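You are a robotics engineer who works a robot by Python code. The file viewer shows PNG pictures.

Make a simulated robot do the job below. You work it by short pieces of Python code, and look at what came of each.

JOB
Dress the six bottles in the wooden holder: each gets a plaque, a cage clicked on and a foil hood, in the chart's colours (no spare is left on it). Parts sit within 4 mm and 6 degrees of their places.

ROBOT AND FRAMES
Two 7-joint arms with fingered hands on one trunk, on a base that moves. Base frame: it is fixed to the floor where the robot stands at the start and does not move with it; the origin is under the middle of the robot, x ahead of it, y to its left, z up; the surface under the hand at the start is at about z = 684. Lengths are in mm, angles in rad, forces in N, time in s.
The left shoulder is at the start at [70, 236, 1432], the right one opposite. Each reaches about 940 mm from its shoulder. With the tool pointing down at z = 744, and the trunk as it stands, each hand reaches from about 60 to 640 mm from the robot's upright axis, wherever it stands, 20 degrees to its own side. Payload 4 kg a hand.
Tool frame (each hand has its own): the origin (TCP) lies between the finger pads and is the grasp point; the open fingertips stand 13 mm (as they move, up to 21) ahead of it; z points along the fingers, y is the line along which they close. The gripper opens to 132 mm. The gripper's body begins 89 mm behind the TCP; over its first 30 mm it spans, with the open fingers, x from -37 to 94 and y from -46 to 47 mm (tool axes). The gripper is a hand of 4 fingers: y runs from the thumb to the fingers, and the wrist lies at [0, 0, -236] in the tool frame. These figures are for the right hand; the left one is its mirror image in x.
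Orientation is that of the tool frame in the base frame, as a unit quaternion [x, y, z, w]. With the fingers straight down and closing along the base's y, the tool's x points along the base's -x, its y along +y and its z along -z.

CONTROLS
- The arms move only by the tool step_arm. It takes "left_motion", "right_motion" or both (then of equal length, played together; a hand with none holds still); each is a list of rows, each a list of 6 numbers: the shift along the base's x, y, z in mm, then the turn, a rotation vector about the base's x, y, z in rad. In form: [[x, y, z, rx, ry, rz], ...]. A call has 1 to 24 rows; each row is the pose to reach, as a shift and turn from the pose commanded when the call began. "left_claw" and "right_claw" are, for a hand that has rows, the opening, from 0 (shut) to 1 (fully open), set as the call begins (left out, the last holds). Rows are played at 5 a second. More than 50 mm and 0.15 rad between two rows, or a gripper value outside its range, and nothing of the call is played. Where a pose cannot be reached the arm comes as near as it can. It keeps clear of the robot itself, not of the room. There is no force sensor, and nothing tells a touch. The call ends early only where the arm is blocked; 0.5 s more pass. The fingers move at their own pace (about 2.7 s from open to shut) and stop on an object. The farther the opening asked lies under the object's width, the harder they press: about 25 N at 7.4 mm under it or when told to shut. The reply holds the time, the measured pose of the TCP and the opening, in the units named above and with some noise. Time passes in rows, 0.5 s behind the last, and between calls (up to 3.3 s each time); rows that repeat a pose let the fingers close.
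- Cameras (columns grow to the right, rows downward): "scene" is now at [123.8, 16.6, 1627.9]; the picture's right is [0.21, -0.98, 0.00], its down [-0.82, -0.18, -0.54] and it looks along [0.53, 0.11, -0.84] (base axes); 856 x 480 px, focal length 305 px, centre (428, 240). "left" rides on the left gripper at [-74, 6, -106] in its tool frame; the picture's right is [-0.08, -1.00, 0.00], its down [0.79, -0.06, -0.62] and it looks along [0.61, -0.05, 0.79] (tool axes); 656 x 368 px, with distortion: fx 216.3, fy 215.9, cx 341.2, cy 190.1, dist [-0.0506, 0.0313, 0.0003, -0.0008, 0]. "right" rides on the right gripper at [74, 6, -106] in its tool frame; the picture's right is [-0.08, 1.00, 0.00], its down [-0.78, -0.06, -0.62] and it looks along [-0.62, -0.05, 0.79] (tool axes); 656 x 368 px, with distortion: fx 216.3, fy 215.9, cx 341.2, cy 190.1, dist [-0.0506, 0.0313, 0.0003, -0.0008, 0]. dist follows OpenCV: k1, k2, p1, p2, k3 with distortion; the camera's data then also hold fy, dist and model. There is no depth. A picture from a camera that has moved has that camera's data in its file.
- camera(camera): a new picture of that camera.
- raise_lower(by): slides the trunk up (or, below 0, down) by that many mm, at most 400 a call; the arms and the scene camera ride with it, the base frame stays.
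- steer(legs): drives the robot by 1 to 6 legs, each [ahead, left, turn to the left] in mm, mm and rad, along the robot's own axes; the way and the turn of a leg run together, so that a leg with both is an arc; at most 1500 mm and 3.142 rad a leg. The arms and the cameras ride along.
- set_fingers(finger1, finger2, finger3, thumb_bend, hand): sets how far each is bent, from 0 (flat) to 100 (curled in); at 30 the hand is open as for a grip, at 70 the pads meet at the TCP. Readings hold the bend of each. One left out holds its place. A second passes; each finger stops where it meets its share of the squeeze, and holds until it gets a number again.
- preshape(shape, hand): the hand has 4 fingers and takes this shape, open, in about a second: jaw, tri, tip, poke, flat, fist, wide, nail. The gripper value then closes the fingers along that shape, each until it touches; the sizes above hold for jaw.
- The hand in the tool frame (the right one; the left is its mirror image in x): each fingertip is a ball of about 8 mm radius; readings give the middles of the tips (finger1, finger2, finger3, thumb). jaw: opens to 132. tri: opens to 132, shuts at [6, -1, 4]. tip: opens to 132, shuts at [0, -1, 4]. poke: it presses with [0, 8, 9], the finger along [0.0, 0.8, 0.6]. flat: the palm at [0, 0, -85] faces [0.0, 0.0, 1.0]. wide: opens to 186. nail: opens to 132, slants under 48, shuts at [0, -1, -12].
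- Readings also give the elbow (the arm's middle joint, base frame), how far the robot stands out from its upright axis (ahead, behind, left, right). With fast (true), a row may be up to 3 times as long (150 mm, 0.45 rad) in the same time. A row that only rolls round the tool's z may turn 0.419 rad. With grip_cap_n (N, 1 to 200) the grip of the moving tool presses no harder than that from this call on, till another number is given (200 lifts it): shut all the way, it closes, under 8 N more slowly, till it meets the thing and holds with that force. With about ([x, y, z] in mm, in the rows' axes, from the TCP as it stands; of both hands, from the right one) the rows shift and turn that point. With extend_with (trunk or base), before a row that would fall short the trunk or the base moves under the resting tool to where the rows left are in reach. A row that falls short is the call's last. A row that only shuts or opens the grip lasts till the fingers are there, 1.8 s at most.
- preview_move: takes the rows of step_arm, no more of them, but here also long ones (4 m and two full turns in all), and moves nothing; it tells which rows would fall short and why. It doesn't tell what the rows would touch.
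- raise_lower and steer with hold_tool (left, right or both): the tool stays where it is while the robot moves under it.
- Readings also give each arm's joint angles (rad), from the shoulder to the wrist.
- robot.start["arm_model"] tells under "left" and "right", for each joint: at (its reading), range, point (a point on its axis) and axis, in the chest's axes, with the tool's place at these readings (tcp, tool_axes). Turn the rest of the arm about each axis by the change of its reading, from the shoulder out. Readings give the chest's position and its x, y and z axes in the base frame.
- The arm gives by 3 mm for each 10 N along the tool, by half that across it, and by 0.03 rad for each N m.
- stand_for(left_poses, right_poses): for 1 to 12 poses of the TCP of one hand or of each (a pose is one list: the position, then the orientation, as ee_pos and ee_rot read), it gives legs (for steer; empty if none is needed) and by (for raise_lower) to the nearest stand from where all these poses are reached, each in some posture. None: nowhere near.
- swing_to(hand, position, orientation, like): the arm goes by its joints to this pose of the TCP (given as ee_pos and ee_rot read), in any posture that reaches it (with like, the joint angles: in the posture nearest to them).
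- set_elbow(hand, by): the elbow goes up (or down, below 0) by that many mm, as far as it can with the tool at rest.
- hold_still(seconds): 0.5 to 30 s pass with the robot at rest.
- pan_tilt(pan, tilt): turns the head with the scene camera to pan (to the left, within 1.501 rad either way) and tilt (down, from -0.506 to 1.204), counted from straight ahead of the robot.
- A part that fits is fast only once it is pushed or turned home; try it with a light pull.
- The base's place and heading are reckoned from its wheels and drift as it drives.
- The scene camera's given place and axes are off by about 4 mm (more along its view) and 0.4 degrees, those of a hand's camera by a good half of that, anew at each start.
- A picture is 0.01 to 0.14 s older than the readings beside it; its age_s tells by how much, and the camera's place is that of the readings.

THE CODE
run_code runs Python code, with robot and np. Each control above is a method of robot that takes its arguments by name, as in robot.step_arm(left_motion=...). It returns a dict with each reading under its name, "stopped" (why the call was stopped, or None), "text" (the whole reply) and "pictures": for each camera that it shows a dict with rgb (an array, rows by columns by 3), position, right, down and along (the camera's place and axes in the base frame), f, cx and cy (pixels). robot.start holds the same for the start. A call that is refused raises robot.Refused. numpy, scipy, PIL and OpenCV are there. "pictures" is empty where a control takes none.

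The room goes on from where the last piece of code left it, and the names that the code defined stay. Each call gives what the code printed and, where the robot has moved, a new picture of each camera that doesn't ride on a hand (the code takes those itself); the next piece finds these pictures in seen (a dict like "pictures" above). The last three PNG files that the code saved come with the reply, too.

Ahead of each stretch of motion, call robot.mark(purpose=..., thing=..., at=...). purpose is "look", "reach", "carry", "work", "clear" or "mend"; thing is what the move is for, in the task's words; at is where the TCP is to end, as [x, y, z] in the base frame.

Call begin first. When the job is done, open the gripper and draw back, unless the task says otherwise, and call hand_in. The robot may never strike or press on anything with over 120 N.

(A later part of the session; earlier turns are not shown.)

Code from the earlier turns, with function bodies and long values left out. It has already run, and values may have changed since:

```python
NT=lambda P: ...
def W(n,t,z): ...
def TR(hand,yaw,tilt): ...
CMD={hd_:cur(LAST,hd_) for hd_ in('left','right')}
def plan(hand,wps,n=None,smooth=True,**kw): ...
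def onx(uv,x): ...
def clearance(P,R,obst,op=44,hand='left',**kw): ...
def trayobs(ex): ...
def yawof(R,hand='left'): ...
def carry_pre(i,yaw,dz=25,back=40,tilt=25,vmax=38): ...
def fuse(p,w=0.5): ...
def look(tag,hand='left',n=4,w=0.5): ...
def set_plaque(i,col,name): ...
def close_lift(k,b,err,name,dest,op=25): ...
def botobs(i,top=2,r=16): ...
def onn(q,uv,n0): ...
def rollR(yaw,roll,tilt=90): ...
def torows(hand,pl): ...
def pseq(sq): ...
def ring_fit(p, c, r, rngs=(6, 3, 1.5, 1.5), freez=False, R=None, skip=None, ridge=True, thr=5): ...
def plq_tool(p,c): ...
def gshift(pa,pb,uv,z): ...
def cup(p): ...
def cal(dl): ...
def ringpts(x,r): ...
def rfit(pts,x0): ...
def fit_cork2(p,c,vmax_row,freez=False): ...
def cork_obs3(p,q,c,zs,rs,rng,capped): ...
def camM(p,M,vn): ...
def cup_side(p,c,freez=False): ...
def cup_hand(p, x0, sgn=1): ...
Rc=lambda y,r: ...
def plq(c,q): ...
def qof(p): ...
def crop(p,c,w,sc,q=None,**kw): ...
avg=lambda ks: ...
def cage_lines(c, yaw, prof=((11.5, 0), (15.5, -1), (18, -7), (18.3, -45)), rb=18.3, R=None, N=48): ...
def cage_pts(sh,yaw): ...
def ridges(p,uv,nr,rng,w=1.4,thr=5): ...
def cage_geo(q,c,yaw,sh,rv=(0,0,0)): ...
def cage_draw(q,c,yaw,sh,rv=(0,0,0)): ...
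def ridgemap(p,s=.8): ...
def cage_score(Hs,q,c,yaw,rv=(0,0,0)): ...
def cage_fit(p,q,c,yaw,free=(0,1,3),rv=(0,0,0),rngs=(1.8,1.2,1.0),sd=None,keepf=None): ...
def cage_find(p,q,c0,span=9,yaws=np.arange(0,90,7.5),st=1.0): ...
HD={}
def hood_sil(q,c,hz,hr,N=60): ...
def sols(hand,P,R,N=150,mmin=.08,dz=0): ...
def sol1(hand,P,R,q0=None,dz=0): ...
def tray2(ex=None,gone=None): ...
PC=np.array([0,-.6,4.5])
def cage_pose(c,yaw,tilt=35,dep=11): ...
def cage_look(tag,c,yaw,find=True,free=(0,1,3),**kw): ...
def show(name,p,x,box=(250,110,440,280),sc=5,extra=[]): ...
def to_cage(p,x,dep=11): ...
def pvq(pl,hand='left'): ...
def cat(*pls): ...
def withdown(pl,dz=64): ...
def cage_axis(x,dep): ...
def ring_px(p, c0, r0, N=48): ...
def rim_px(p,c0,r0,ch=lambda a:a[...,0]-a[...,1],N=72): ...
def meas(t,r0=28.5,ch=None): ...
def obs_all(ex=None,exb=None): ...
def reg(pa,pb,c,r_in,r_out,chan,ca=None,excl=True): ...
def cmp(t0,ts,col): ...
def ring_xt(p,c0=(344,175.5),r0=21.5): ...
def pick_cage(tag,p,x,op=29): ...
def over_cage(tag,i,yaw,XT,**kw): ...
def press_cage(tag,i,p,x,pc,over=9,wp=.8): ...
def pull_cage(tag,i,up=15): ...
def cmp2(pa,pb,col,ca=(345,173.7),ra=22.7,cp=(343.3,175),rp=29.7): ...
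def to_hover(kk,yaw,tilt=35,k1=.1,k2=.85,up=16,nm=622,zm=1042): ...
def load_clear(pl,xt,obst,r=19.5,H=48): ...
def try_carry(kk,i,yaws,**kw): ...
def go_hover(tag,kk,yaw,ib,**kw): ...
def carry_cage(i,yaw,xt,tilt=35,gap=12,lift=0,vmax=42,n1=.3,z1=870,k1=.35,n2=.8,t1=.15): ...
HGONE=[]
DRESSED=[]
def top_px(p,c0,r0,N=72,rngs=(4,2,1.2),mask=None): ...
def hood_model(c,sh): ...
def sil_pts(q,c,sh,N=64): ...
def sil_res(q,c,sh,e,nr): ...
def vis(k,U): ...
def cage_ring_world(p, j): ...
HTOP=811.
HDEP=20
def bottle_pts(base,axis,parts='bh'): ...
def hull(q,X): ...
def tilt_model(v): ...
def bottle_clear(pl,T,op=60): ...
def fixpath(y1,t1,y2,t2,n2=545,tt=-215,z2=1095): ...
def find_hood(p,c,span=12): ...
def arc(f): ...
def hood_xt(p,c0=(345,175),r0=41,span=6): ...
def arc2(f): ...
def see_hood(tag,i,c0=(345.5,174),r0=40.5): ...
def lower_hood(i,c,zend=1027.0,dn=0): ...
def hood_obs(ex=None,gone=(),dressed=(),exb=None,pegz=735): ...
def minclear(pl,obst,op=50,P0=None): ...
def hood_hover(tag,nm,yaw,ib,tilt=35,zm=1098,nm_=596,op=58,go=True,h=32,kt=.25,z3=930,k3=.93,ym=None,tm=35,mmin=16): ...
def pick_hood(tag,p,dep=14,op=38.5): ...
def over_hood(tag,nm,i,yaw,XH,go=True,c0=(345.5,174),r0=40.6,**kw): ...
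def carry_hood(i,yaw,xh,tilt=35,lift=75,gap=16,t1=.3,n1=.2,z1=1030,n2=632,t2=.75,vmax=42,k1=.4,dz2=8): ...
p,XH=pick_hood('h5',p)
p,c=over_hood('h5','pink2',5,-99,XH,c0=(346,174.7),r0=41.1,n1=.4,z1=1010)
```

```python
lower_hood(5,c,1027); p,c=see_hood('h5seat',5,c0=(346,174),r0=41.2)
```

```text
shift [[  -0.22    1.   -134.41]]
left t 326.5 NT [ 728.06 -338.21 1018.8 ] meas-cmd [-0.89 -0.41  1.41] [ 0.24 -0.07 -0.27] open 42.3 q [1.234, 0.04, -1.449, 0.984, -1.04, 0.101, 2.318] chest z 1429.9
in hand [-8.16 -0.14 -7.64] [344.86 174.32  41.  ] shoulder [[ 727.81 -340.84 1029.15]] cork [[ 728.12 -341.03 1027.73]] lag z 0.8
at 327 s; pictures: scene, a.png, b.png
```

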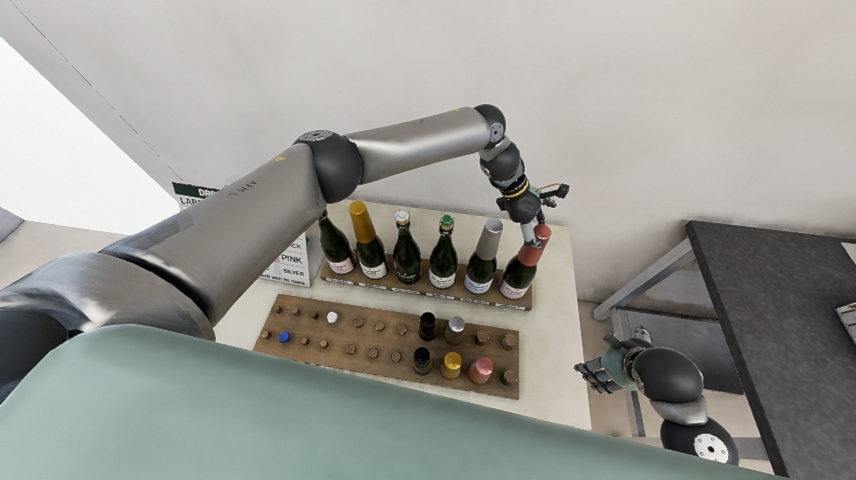

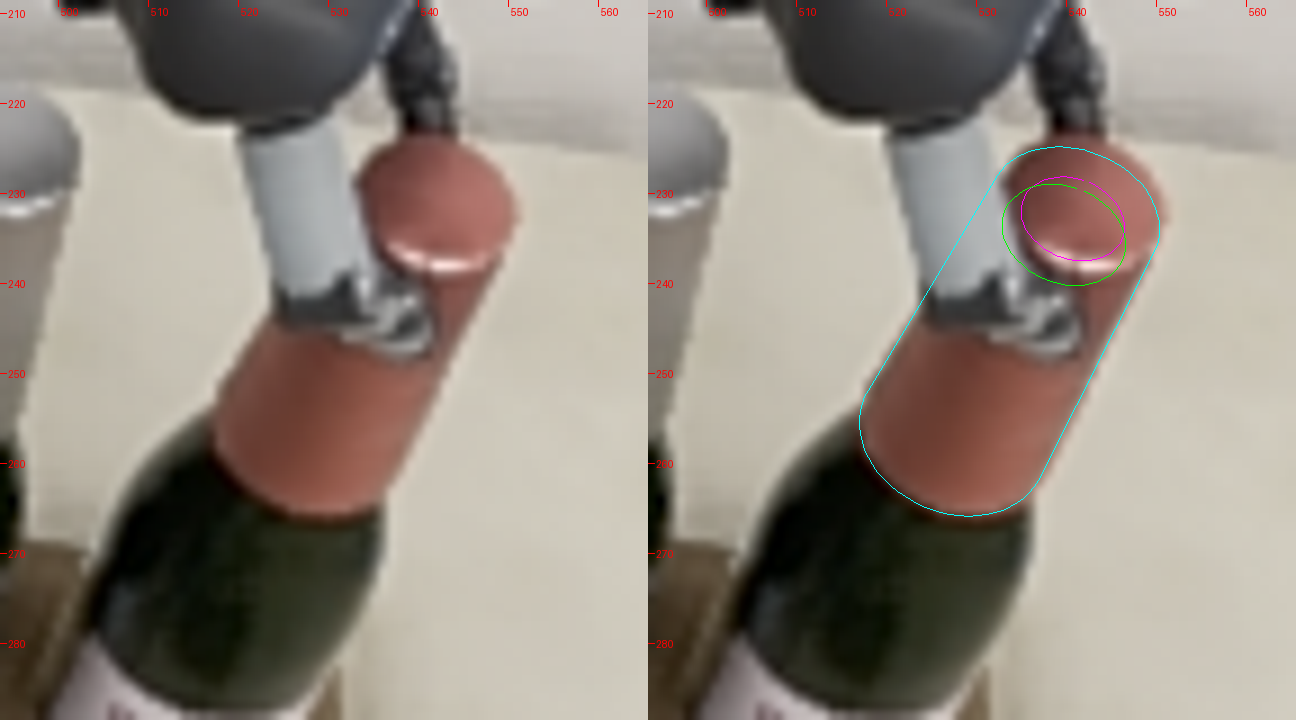

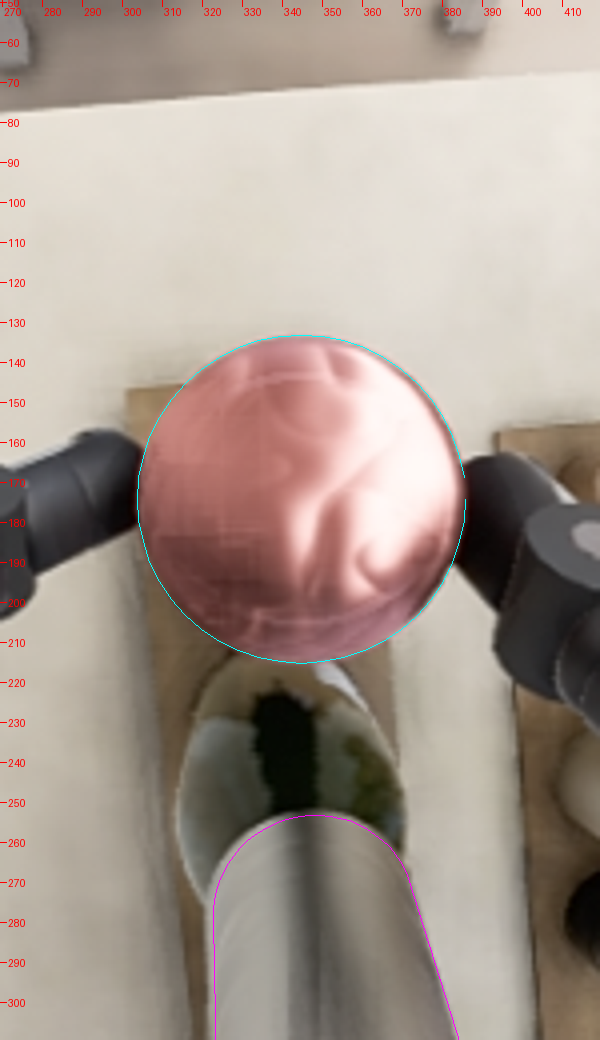

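```python
DRESSED.append(5)
print(HD, HGONE, DRESSED)
for yaw in [-100,-94,-90,-85,-80]:
    print(yaw, clearance(*cage_pose(np.r_[HD['pink1'][:2],HTOP],yaw,35,HDEP),hood_obs('pink1',HGONE,DRESSED),op=58,spare=(100,88,78)))
hood_hover('h0','pink1',-90,5,go=False)
```

```text
{'blackF': array([560.63,  44.84, 808.12]), 'silver1': array([578.61, -31.18, 810.15]), 'silver2': array([ 597.45, -107.28,  811.  ]), 'goldF': array([ 615.32, -188.55,  808.47]), 'blackN': array([466.77,  22.55, 809.82]), 'goldN': array([483.94, -55.13, 809.48]), 'pink1': array([ 503.35, -134.  ,  808.97]), 'pink2': array([ 523.85, -211.04,  811.  ])} ['goldF', 'silver2', 'pink2'] [1, 4, 5]
-100 (np.float64(16.28067191599692), 'silver1')
-94 (np.float64(12.446279713637306), 'silver1')
-90 (np.float64(9.987625644025286), 'silver1')
-85 (np.float64(6.405851224106154), 'silver1')
-80 (np.float64(2.323894415597877), 'silver1')
(18.9, 'silver1', 15.0) (24.7, 'n5', 1.6) (np.float64(9.987625644025286), 'silver1') 16 ok [[0.0, -0.0, 7.0], [0.0, -0.0, 24.0], [-1.0, 0.0, 50.0], [-21.0, 2.0, 78.0], [-64.0, 8.0, 80.0], [-107.0, 16.0, 77.0], [-150.0, 26.0, 70.0]]
at 327 s; pictures: scene
```

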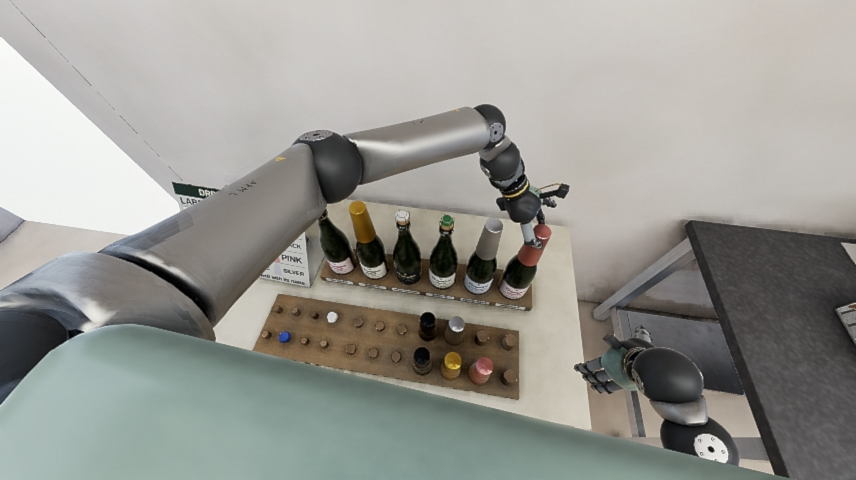

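```python
for yaw in [-98,-102,-106]:
    print(yaw); hood_hover('h0','pink1',yaw,5,zm=1104,ym=-99,z3=945,go=False)
```

```text
-98
(28.4, 'silver1', 15.0) (30.1, 'n5', 1.8) (np.float64(15.060324785846955), 'silver1') 16 ok [[0.0, -0.0, 8.0], [0.0, -0.0, 25.0], [-1.0, 0.0, 52.0], [-19.0, 2.0, 83.0], [-63.0, 8.0, 86.0], [-107.0, 16.0, 83.0], [-151.0, 27.0, 76.0]]
-102
(32.9, 'silver1', 15.0) (30.1, 'n5', 1.8) (np.float64(17.614330992264836), 'silver1') 16 ok [[0.0, -0.0, 8.0], [0.0, -0.0, 25.0], [-1.0, 0.0, 52.0], [-19.0, 2.0, 83.0], [-63.0, 8.0, 86.0], [-107.0, 16.0, 83.0], [-151.0, 27.0, 76.0]]
-106
(35.5, 'n4', 0.0) (30.1, 'n5', 1.8) (np.float64(20.414028538751715), 'silver1') 16 ok [[0.0, -0.0, 8.0], [0.0, -0.0, 25.0], [-1.0, 0.0, 52.0], [-19.0, 2.0, 83.0], [-63.0, 8.0, 86.0], [-107.0, 16.0, 83.0], [-151.0, 27.0, 76.0]]
at 327 s; pictures: scene
```

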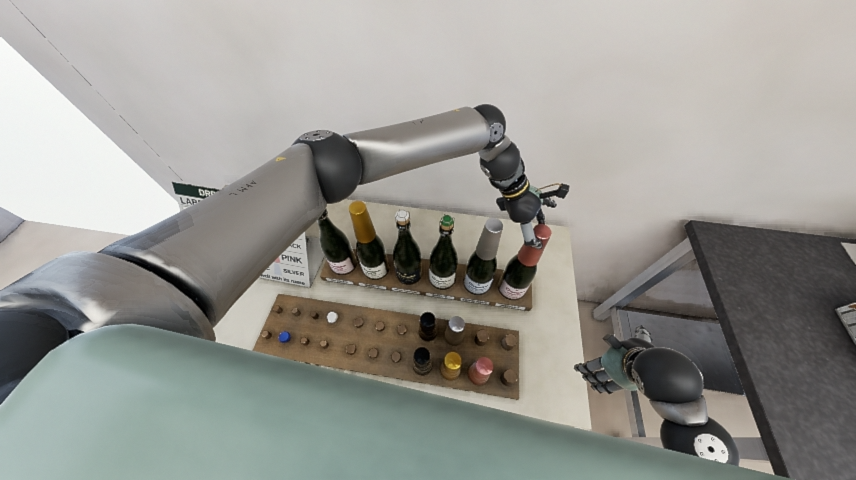

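```python
p=hood_hover('h0','pink1',-103,5,zm=1104,ym=-99,z3=945)
print(NT(p['hc']))
```

```text
(33.9, 'silver1', 15.0) (30.1, 'n5', 1.8) (np.float64(18.357002159828426), 'silver1') 16 ok [[0.0, -0.0, 8.0], [0.0, -0.0, 25.0], [-1.0, 0.0, 52.0], [-19.0, 2.0, 83.0], [-63.0, 8.0, 86.0], [-107.0, 16.0, 83.0], [-151.0, 27.0, 76.0]]
left t 330.1 NT [ 453.63 -254.21  827.1 ] meas-cmd [-1.29 -2.    0.41] [-0.08  0.14 -0.42] open 58.4 q [0.689, 0.417, -1.63, 1.635, -0.628, -0.346, 2.162] chest z 1431.8
hood px [338.29 176.43  31.62] 0.11984715802496737 59 expected [339.8 176.3] 31.643373530724034 [[ 455.24 -255.06  804.33]] [[ 454.21 -254.98  804.5 ]]
[[ 455.24 -255.07  804.5 ]]
at 330 s; pictures: scene, a.png
```

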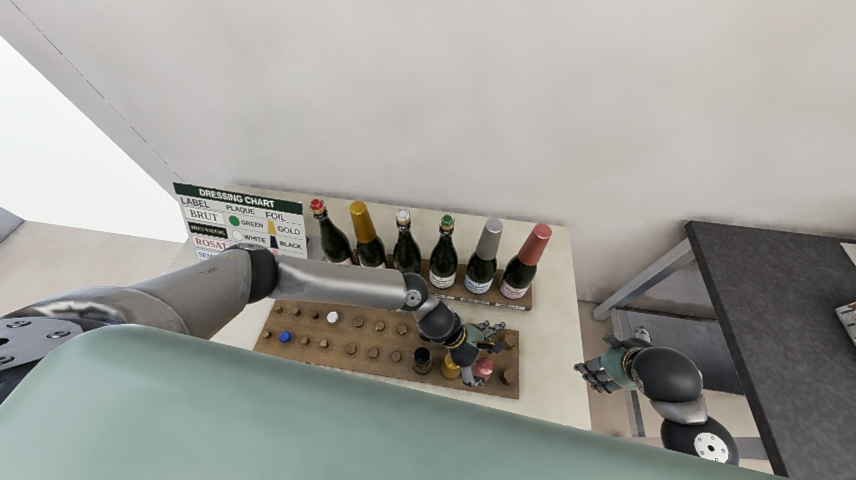

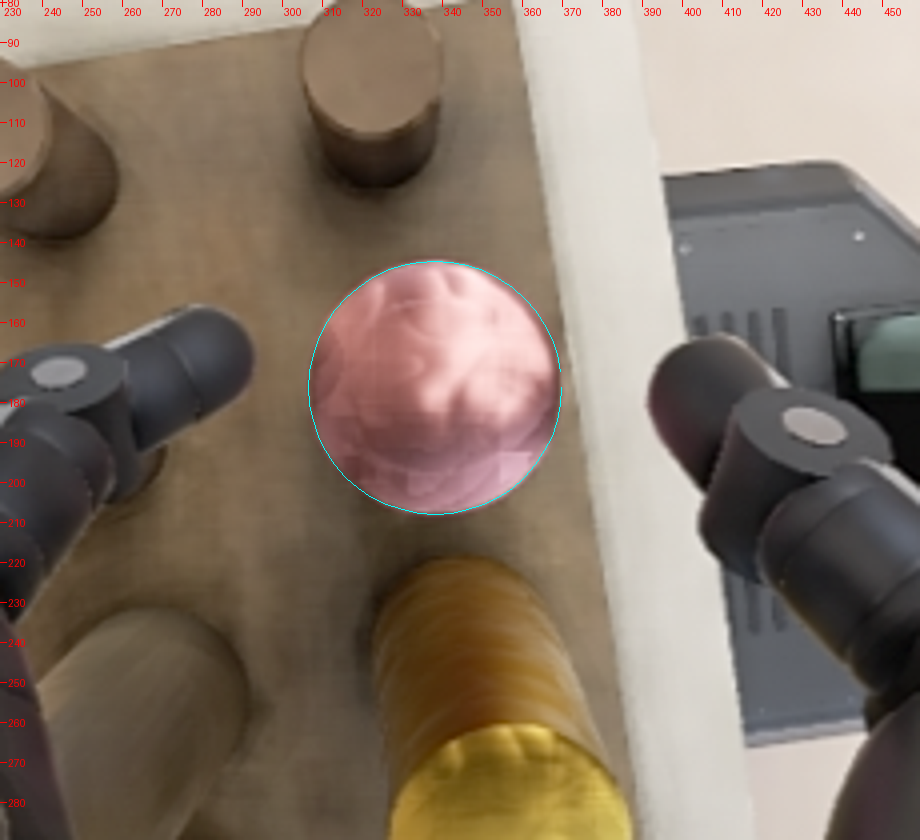

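```python
p,XH=pick_hood('h0',p)
if p is not None:
    for yaw,n1,z1,t1 in [(-80,.4,1010,.2),(-85,.4,1010,.2),(-75,.3,1030,.3),(-80,.3,1030,.3)]:
        print(yaw,n1,z1,t1); over_hood('h0','pink1',0,yaw,XH,n1=n1,z1=z1,t1=t1,go=False)
```

```text
left t 331.2 NT [ 455.79 -250.64  791.7 ] meas-cmd [-2.1   0.88 -1.5 ] [-0.08  0.14 -0.42] open 58.4 q [0.667, 0.386, -1.665, 1.52, -0.564, -0.29, 2.098] chest z 1431.8
left over [ 1.35 -1.25  0.89] [342.99 171.92  41.11] 0.0730532290281829
left t 332.5 NT [ 457.64 -253.48  792.  ] meas-cmd [-0.89 -0.71 -1.47] [-0.05  0.01 -0.3 ] open 42.0 q [0.668, 0.38, -1.663, 1.515, -0.565, -0.288, 2.1] chest z 1431.8
in hand [-8.53 -1.74 -9.28] [348.01 175.71  41.53] 0.10717437042963596 [-0.86  1.15 16.18]
-80 0.4 1010 0.2
22 ok hood (np.float64(15.3), 'goldN', np.float64(5.6)) (np.float64(14.8), 'own', np.float64(22.0)) hand (19.9, 'silver1', 0.0)
-85 0.4 1010 0.2
22 ok hood (np.float64(15.3), 'goldN', np.float64(5.6)) (np.float64(14.8), 'own', np.float64(22.0)) hand (19.9, 'silver1', 0.0)
-75 0.3 1030 0.3
22 ok hood (np.float64(10.5), 'goldN', np.float64(5.6)) (np.float64(14.8), 'own', np.float64(22.0)) hand (19.8, 'silver1', 0.0)
-80 0.3 1030 0.3
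22 ok hood (np.float64(10.5), 'goldN', np.float64(5.6)) (np.float64(14.8), 'own', np.float64(22.0)) hand (19.8, 'silver1', 0.0)
at 332 s; pictures: scene, a.png
```

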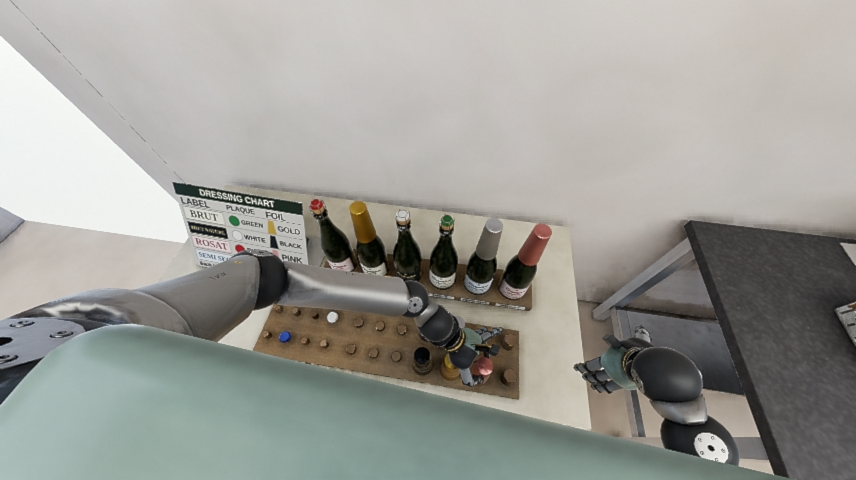

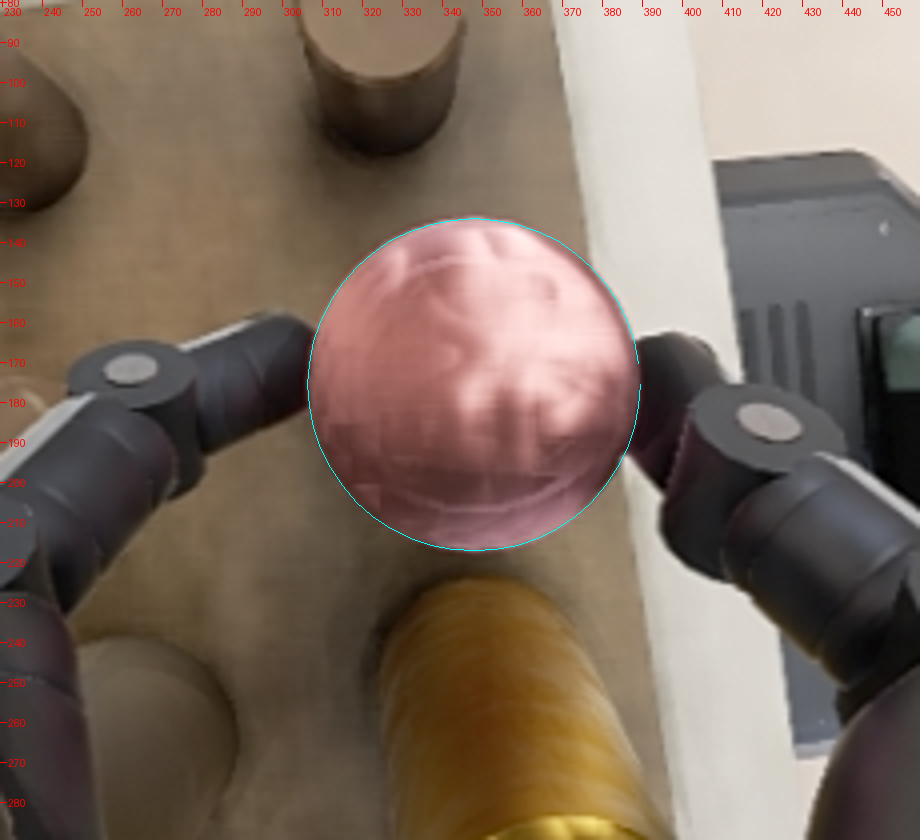

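```python
for yaw,n1,z1,t1,lift in [(-80,.3,1030,.25,125),(-80,.3,1040,.25,140),(-80,.35,1030,.2,110),(-75,.3,1050,.3,140)]:
    print(yaw,n1,z1,t1,lift); over_hood('h0','pink1',0,yaw,XH,n1=n1,z1=z1,t1=t1,lift=lift,go=False)
pl=carry_hood(0,-80,XH,n1=.3,z1=1040,t1=.25,lift=140); print(NT(pl[0]).round())
```

```text
-80 0.3 1030 0.25 125
23 ok hood (np.float64(26.8), 'goldN', np.float64(5.6)) (np.float64(14.8), 'own', np.float64(23.0)) hand (19.7, 'silver1', 0.0)
-80 0.3 1040 0.25 140
23 ok hood (np.float64(29.0), 'goldN', np.float64(5.3)) (np.float64(14.8), 'own', np.float64(23.0)) hand (19.7, 'silver1', 0.0)
-80 0.35 1030 0.2 110
23 ok hood (np.float64(25.1), 'goldN', np.float64(5.6)) (np.float64(14.8), 'own', np.float64(23.0)) hand (19.7, 'silver1', 0.0)
-75 0.3 1050 0.3 140
23 ok hood (np.float64(29.0), 'goldN', np.float64(5.3)) (np.float64(14.8), 'own', np.float64(23.0)) hand (19.8, 'silver1', 0.0)
[[ 459. -253.  801.]
 [ 459. -253.  817.]
 [ 459. -253.  840.]
 [ 459. -253.  871.]
 [ 459. -253.  909.]
 [ 460. -250.  950.]
 [ 471. -226.  981.]
 [ 485. -195. 1004.]
 [ 500. -162. 1024.]
 [ 516. -129. 1043.]
 [ 531.  -96. 1062.]
 [ 547.  -63. 1080.]
 [ 563.  -29. 1097.]
 [ 580.    5. 1111.]
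 [ 598.   40. 1124.]
 [ 617.   75. 1135.]
 [ 636.  110. 1144.]
 [ 656.  145. 1152.]
 [ 677.  176. 1157.]
 [ 696.  199. 1158.]
 [ 714.  212. 1156.]
 [ 726.  218. 1152.]
 [ 733.  221. 1151.]]
at 332 s; pictures: scene
```

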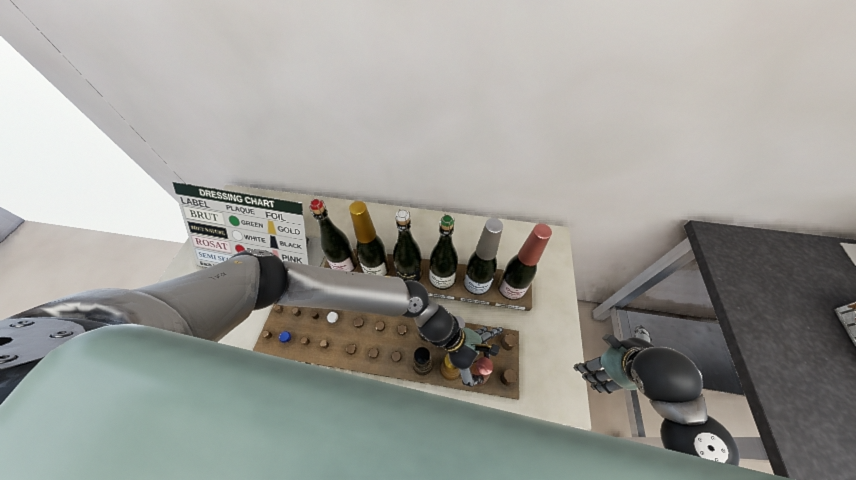

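```python
p,c=over_hood('h0','pink1',0,-80,XH,c0=(347.5,175.5),r0=41.4,n1=.3,z1=1040,t1=.25,lift=140)
if p is not None: HGONE.append('pink1')
```

```text
23 ok hood (np.float64(29.0), 'goldN', np.float64(5.3)) (np.float64(14.8), 'own', np.float64(23.0)) hand (19.7, 'silver1', 0.0)
left t 337.7 NT [ 729.13  221.21 1150.2 ] meas-cmd [-3.37 -0.71 -0.31] [-0.02  0.04 -0.36] open 41.4 q [1.421, 1.229, -1.391, 1.412, -1.342, 0.501, 2.033] chest z 1430.8
in hand [-8.47 -0.92 -8.52] [346.42 174.88  41.31] shoulder [[ 728.75  218.97 1162.13]] cork [[ 731.14  219.12 1027.73]] lag z -0.2
at 338 s; pictures: scene, a.png, b.png
```

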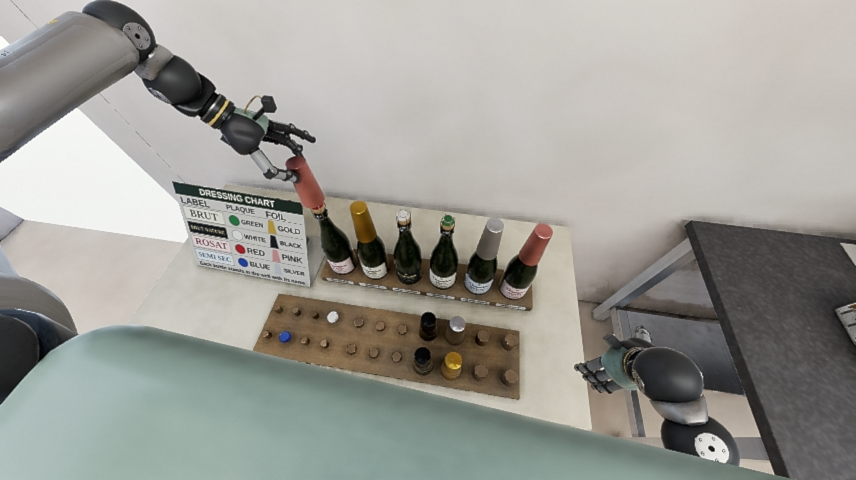

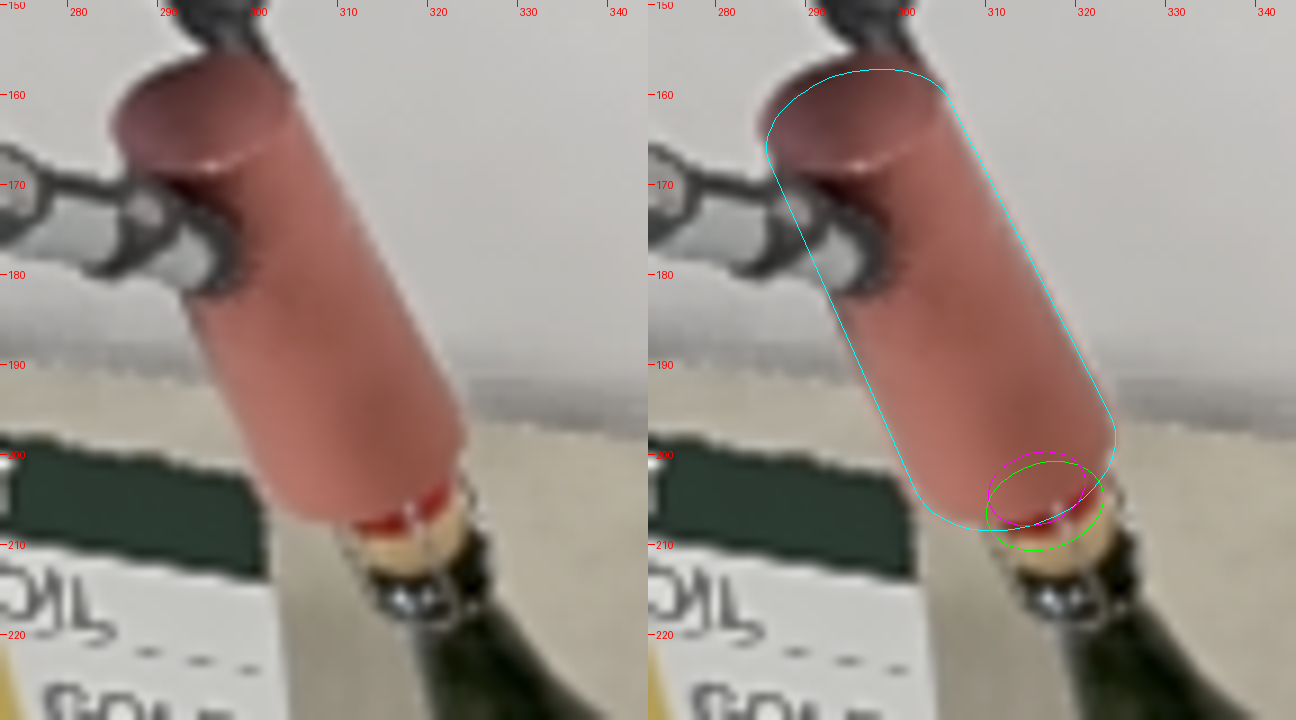

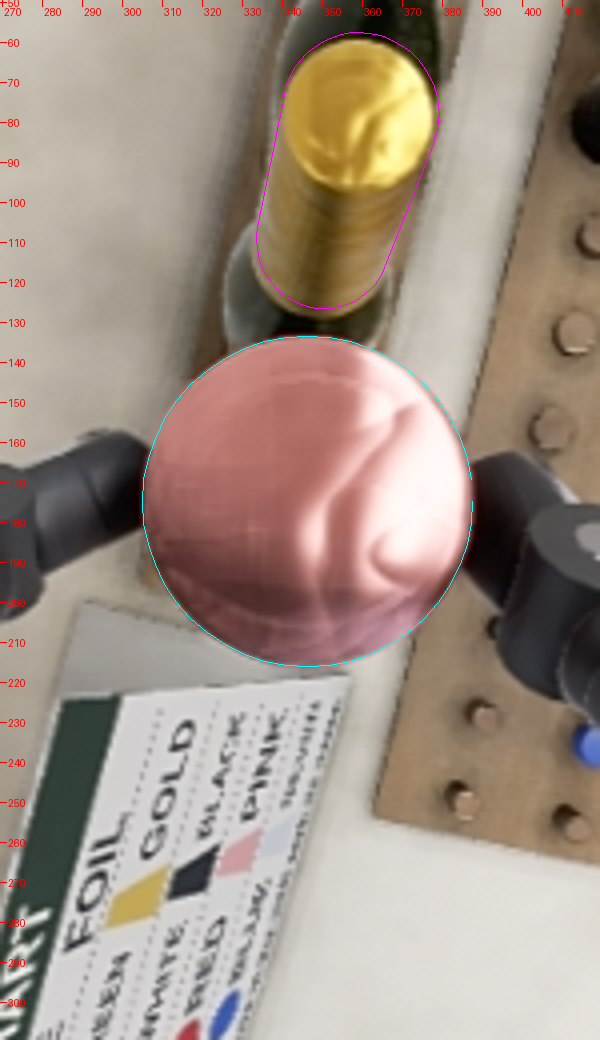

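```python
lower_hood(0,c,1027,dn=-.7); p,c=see_hood('h0seat',0,c0=(346.4,175),r0=41.4)
```

```text
shift [[   1.69    0.15 -135.13]]
left t 340.4 NT [ 731.25  223.04 1018.  ] meas-cmd [-3.36  1.02  2.62] [-0.08 -0.13 -0.05] open 41.5 q [1.189, 1.143, -1.475, 1.267, -1.061, 0.501, 1.957] chest z 1431.9
in hand [-8.88 -1.76 -8.77] [348.09 174.61  41.44] shoulder [[ 730.12  220.18 1029.93]] cork [[ 731.14  219.12 1027.73]] lag z 2.3
at 340 s; pictures: scene, a.png, b.png
```

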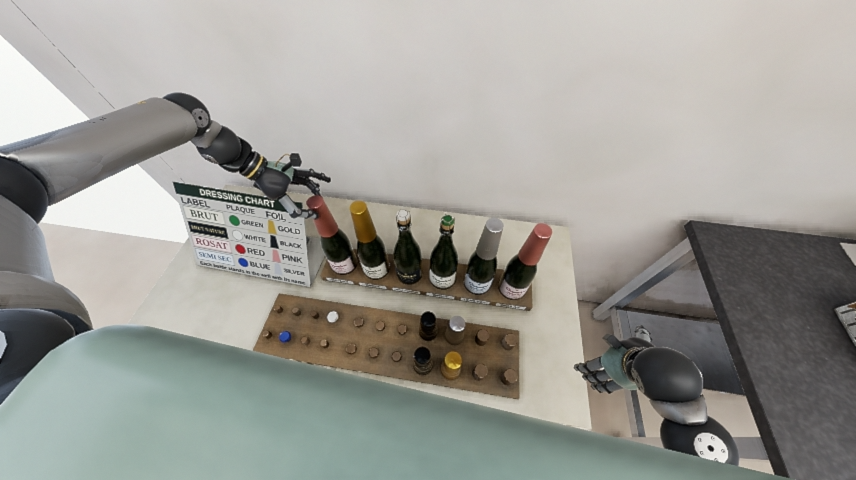

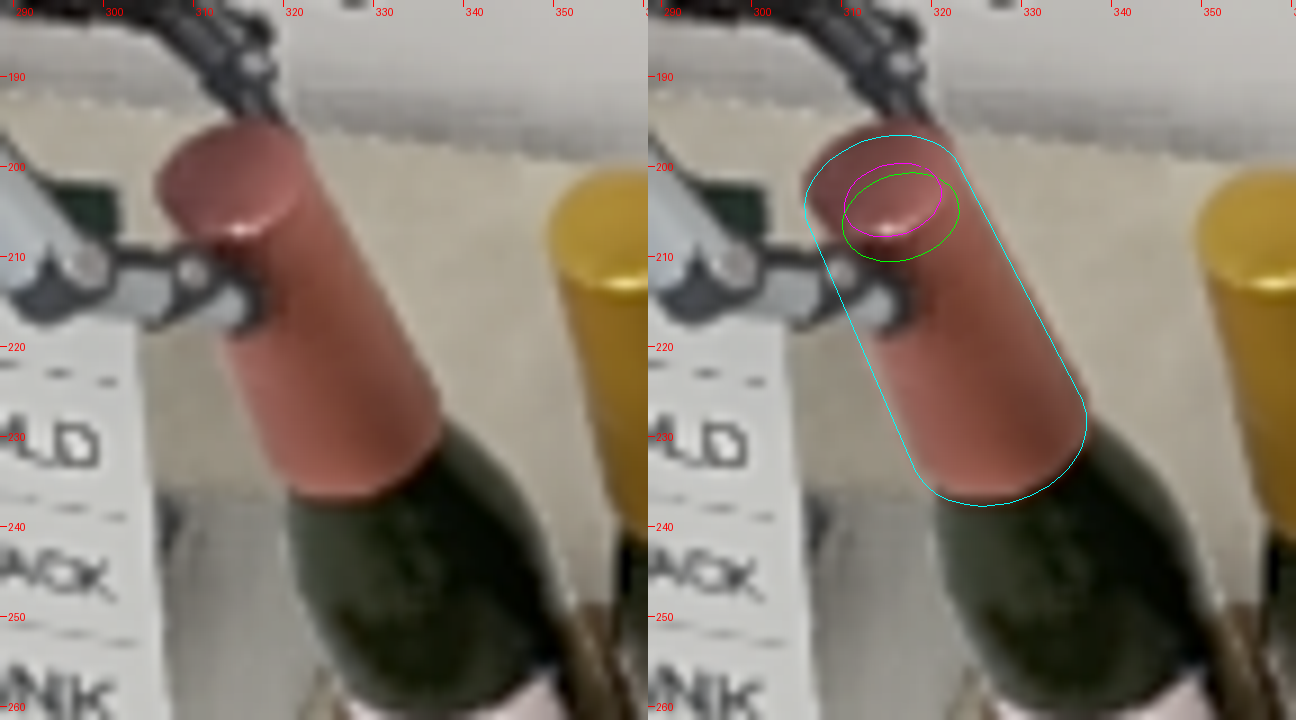

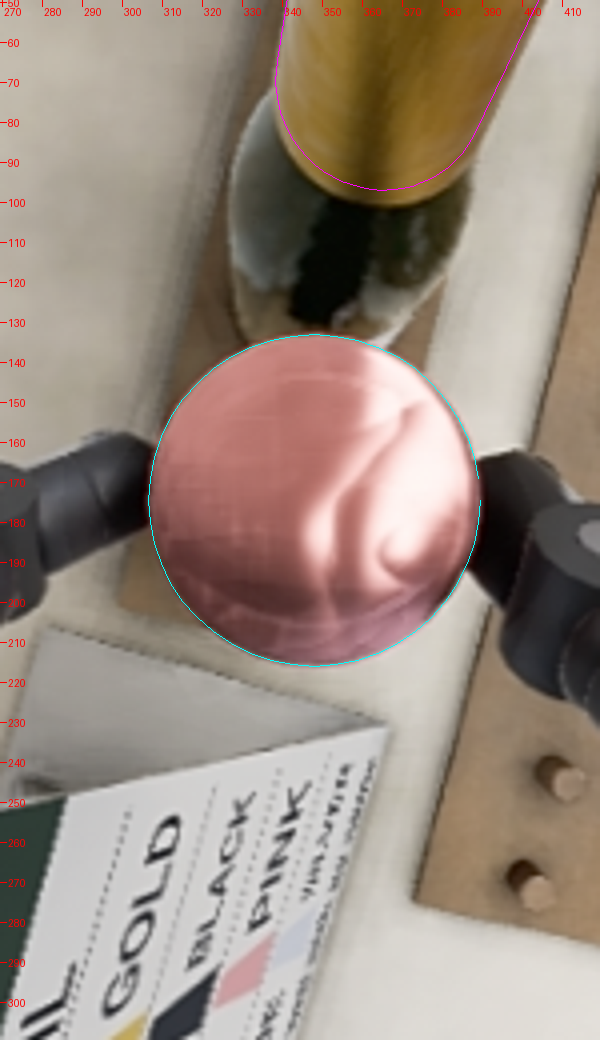

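```python
DRESSED.append(0)
print('black')
for nm in['blackF','blackN']:
    print(nm,[(yaw,round(float(clearance(*cage_pose(np.r_[HD[nm][:2],HTOP],yaw,35,HDEP),hood_obs(nm,HGONE,DRESSED),op=58,spare=(100,88,78))[0]))) for yaw in range(-140,-9,10)])
for g in['blackF','blackN']:
    for tilt in(35,):
        print('gold after',g,tilt,[(yaw,round(float(r[0])),r[1]) for yaw in range(-170,11,10) for r in[clearance(*cage_pose(np.r_[HD['goldN'][:2],HTOP],yaw,tilt,HDEP),hood_obs('goldN',HGONE+[g],DRESSED),op=58,spare=(100,88,78))]])
print(HTOP,HDEP,PC)
```

```text
black
blackF [(-140, 7), (-130, 21), (-120, 24), (-110, 21), (-100, 19), (-90, 11), (-80, 5), (-70, 3), (-60, 3), (-50, 8), (-40, 15), (-30, 16), (-20, 10), (-10, 3)]
blackN [(-140, -9), (-130, -15), (-120, -23), (-110, -28), (-100, -22), (-90, -15), (-80, -17), (-70, -12), (-60, 1), (-50, 14), (-40, 22), (-30, 17), (-20, 11), (-10, 4)]
gold after blackF 35 [(-170, -10, 'blackN'), (-160, -11, 'blackN'), (-150, -7, 'blackN'), (-140, -6, 'silver1'), (-130, -13, 'silver1'), (-120, -21, 'silver1'), (-110, -28, 'silver1'), (-100, -22, 'silver1'), (-90, -14, 'silver1'), (-80, -17, 'silver1'), (-70, -13, 'silver1'), (-60, -5, 'blackN'), (-50, -14, 'blackN'), (-40, -20, 'blackN'), (-30, -26, 'blackN'), (-20, -31, 'blackN'), (-10, -23, 'blackN'), (0, -17, 'blackN'), (10, -20, 'blackN')]
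gold after blackN 35 [(-170, 19, 'silver1'), (-160, 11, 'silver1'), (-150, 3, 'silver1'), (-140, -6, 'silver1'), (-130, -13, 'silver1'), (-120, -21, 'silver1'), (-110, -28, 'silver1'), (-100, -22, 'silver1'), (-90, -14, 'silver1'), (-80, -17, 'silver1'), (-70, -13, 'silver1'), (-60, -5, 'blackF'), (-50, -5, 'blackF'), (-40, -4, 'blackF'), (-30, 9, 'blackF'), (-20, 23, 'blackF'), (-10, 36, 'blackN'), (0, 36, 'blackN'), (10, 39, 'blackN')]
811.0 20 [ 0.  -0.6  4.5]
at 340 s; pictures: none, as the robot has not moved
```

```python
for yaw in [-46,-42,-38]:
    print(yaw,end=' '); hood_hover('h2','blackN',yaw,0,zm=1104,ym=-72,z3=945,nm_=590,go=False)
# reach of gold pose
for yaw in [-25,-20,-15,-10]:
    Pg,Rg=cage_pose(np.r_[HD['goldN'][:2],HTOP],yaw,35,HDEP)
    P0,R0=CMD['left']
    pl=plan('left',[(P0+[0,0,90],R0),(W(590,0,1098),TR('left',-85,35)),(W(470,-165,945),TR('left',yaw-15,35)),(Pg,Rg)],vmax=46,v0=5,v1=7,acc=10)
    print(yaw,len(pl[0]),pvq(pl),clearance(Pg,Rg,hood_obs('goldN',HGONE+['blackN'],DRESSED),op=58,spare=(100,88,78)))
```

```text
-46 (25.8, 'blackF', 18.0) (30.5, 'n0', 2.1) (np.float64(19.89403204233071), 'blackF') 19 ok [[0.0, -0.0, 7.0], [0.0, -0.0, 24.0], [-0.0, -0.0, 50.0], [-15.0, -6.0, 80.0], [-52.0, -22.0, 88.0], [-92.0, -41.0, 87.0], [-129.0, -65.0, 84.0]]
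-42 (24.3, 'goldN', 18.0) (30.5, 'n0', 2.1) (np.float64(23.706221244884844), 'goldN') 19 ok [[0.0, -0.0, 7.0], [0.0, -0.0, 24.0], [-0.0, -0.0, 50.0], [-15.0, -6.0, 80.0], [-52.0, -22.0, 88.0], [-92.0, -42.0, 87.0], [-129.0, -65.0, 84.0]]
-38 (22.0, 'goldN', 18.0) (30.5, 'n0', 2.1) (np.float64(21.31664020825275), 'goldN') 19 ok [[0.0, -0.0, 7.0], [0.0, -0.0, 24.0], [-0.0, -0.0, 50.0], [-15.0, -6.0, 80.0], [-52.0, -22.0, 88.0], [-92.0, -42.0, 87.0], [-129.0, -65.0, 84.0]]
-25 21 ok (np.float64(16.359377675936795), 'blackF')
-20 22 row 13, 14 (row 13: joint 5, 7 at its end (1 is at the shoulder); short by 11.0 mm and 0.035 rad; another posture of the arm reaches the last pose; wi (np.float64(22.801276013417844), 'blackF')
-15 22 row 13, 14, 15 (row 13: joint 5, 7 at its end (1 is at the shoulder); short by 31.0 mm and 0.105 rad; another posture of the arm reaches the last pose (np.float64(29.877145267659326), 'blackF')
-10 23 row 13, 14, 15, 16, 17 (row 13: joint 7 at its end (1 is at the shoulder); short by 34.0 mm and 0.122 rad; another posture of the arm reaches the last (np.float64(35.50242658913403), 'blackN')
at 340 s; pictures: scene
```

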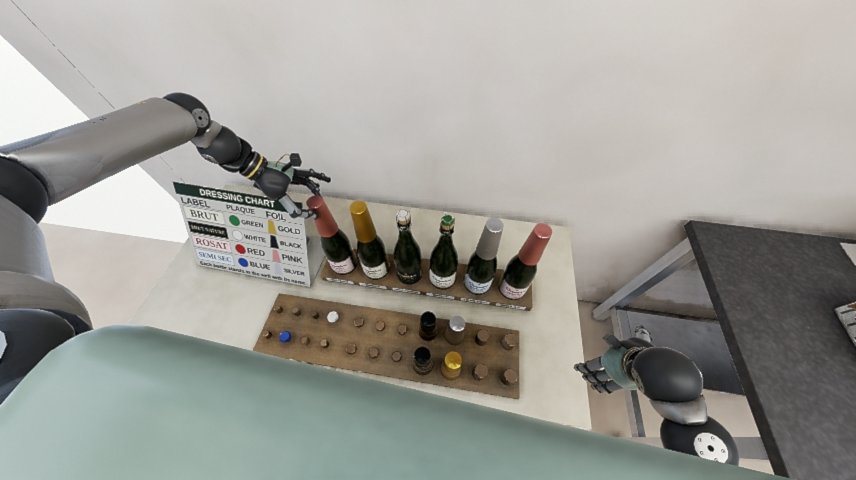

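```python
p=hood_hover('h2','blackN',-42,0,zm=1104,ym=-72,z3=945,nm_=590)
print(NT(p['hc']))
```

```text
(24.3, 'goldN', 18.0) (30.5, 'n0', 2.1) (np.float64(23.706221244884844), 'goldN') 19 ok [[0.0, -0.0, 7.0], [0.0, -0.0, 24.0], [-0.0, -0.0, 50.0], [-15.0, -6.0, 80.0], [-52.0, -22.0, 88.0], [-92.0, -42.0, 87.0], [-129.0, -65.0, 84.0]]
left t 345.2 NT [455.18 -91.38 825.2 ] meas-cmd [-1.16  0.43 -1.49] [ 0.17  0.18 -0.51] open 58.6 q [0.119, 0.805, -1.463, 1.988, 0.342, -0.749, 2.131] chest z 1432.2
hood px [343.78 173.28  31.9 ] 0.06816989861245126 72 expected [341.4  173.03] 31.878113811672016 [[456.57 -95.41 804.68]] [[457.71 -94.25 804.5 ]]
[[456.56 -95.42 804.5 ]]
at 345 s; pictures: scene, a.png
```

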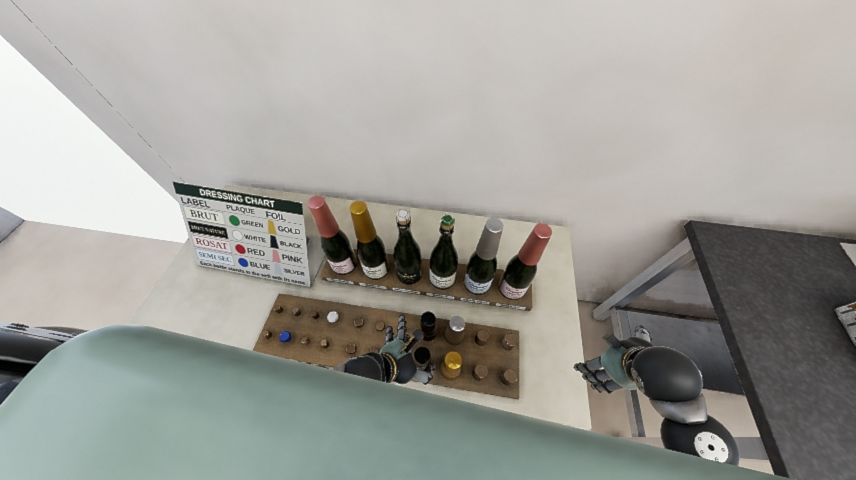

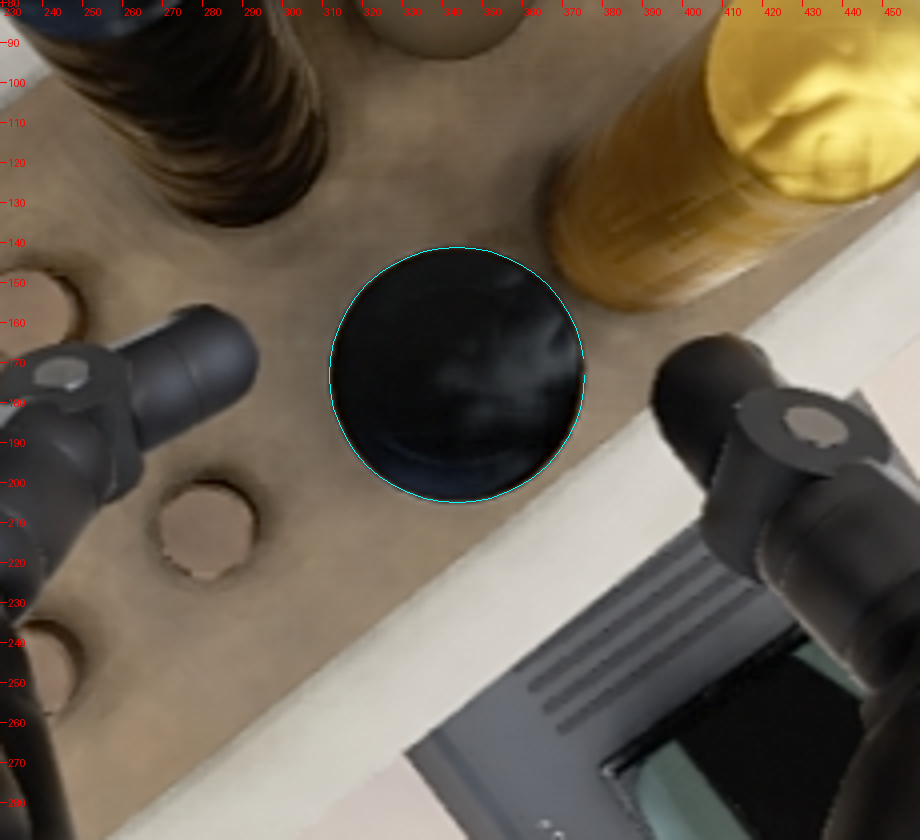

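```python
p,XH=pick_hood('h2',p)
if p is not None:
    for yaw,n1,z1,t1,lift,k1 in [(-92,.35,1020,.3,125,.65),(-92,.4,1030,.4,140,.7),(-90,.3,1020,.3,110,.6)]:
        print(yaw,n1,z1,t1); over_hood('h2','blackN',2,yaw,XH,n1=n1,z1=z1,t1=t1,lift=lift,k1=k1,go=False)
```

```text
left t 346.7 NT [455.16 -93.44 795.2 ] meas-cmd [-0.94 -0.74  0.83] [ 0.05  0.25 -0.06] open 58.6 q [0.103, 0.757, -1.457, 1.881, 0.344, -0.688, 2.14] chest z 1432.2
left over [ 0.11 -0.06 -0.98] [345.53 173.77  40.43] 0.07926834258791972
left t 348.8 NT [455.09 -93.32 795.4 ] meas-cmd [-1.13 -0.62  1.32] [ 0.15  0.22 -0.03] open 41.6 q [0.103, 0.757, -1.457, 1.883, 0.344, -0.688, 2.14] chest z 1432.2
in hand [-7.37 -0.13 -6.  ] [344.67 173.82  40.37] 0.07136723582225457 [ 0.37  0.3  12.83]
-92 0.35 1020 0.3
20 ok hood (np.float64(28.5), 'goldN', np.float64(0.0)) (np.float64(14.8), 'own', np.float64(20.0)) hand (24.2, 'blackF', 0.0)
-92 0.4 1030 0.4
20 ok hood (np.float64(28.5), 'goldN', np.float64(0.0)) (np.float64(14.8), 'own', np.float64(20.0)) hand (24.2, 'blackF', 0.0)
-90 0.3 1020 0.3
19 ok hood (np.float64(28.5), 'goldN', np.float64(4.8)) (np.float64(14.8), 'own', np.float64(19.0)) hand (24.2, 'blackF', 0.0)
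at 349 s; pictures: scene, a.png
```

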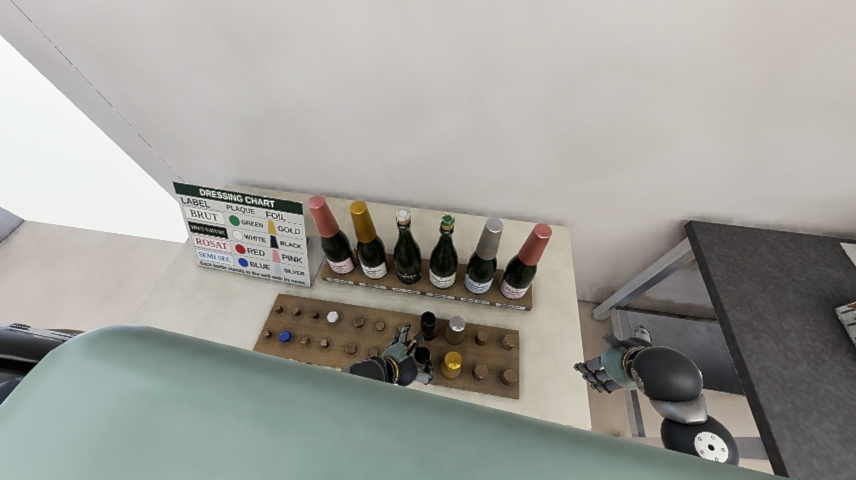

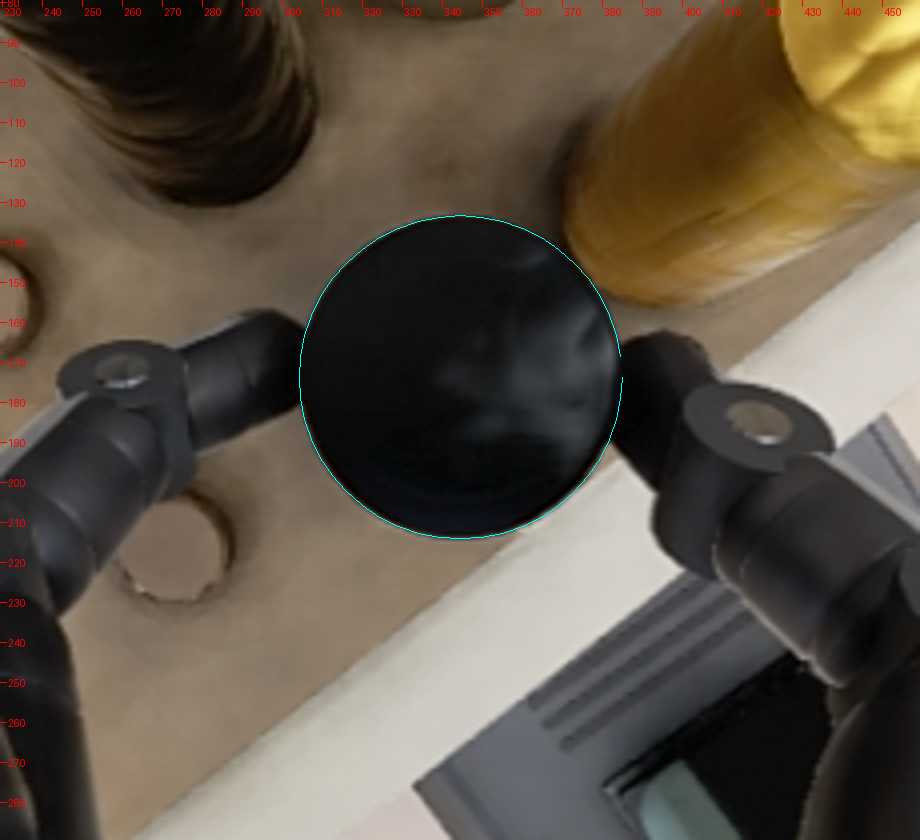

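```python
p,c=over_hood('h2','blackN',2,-92,XH,c0=(344.7,173.8),r0=40.4,n1=.35,z1=1020,t1=.3,lift=125,k1=.65)
if p is not None: HGONE.append('blackN')
```

```text
20 ok hood (np.float64(28.5), 'goldN', np.float64(0.0)) (np.float64(14.8), 'own', np.float64(20.0)) hand (24.2, 'blackF', 0.0)
left t 353.8 NT [ 728.96   -2.58 1152.9 ] meas-cmd [-0.71 -0.64 -0.96] [ 0.18 -0.1  -0.11] open 41.6 q [1.367, 0.913, -1.304, 1.649, -1.26, 0.325, 2.361] chest z 1431.6
in hand [-7.54 -0.16 -5.4 ] [344.73 172.94  40.23] shoulder [[ 728.25   -5.75 1162.21]] cork [[ 729.59   -4.74 1027.73]] lag z -0.4
at 354 s; pictures: scene, a.png, b.png
```

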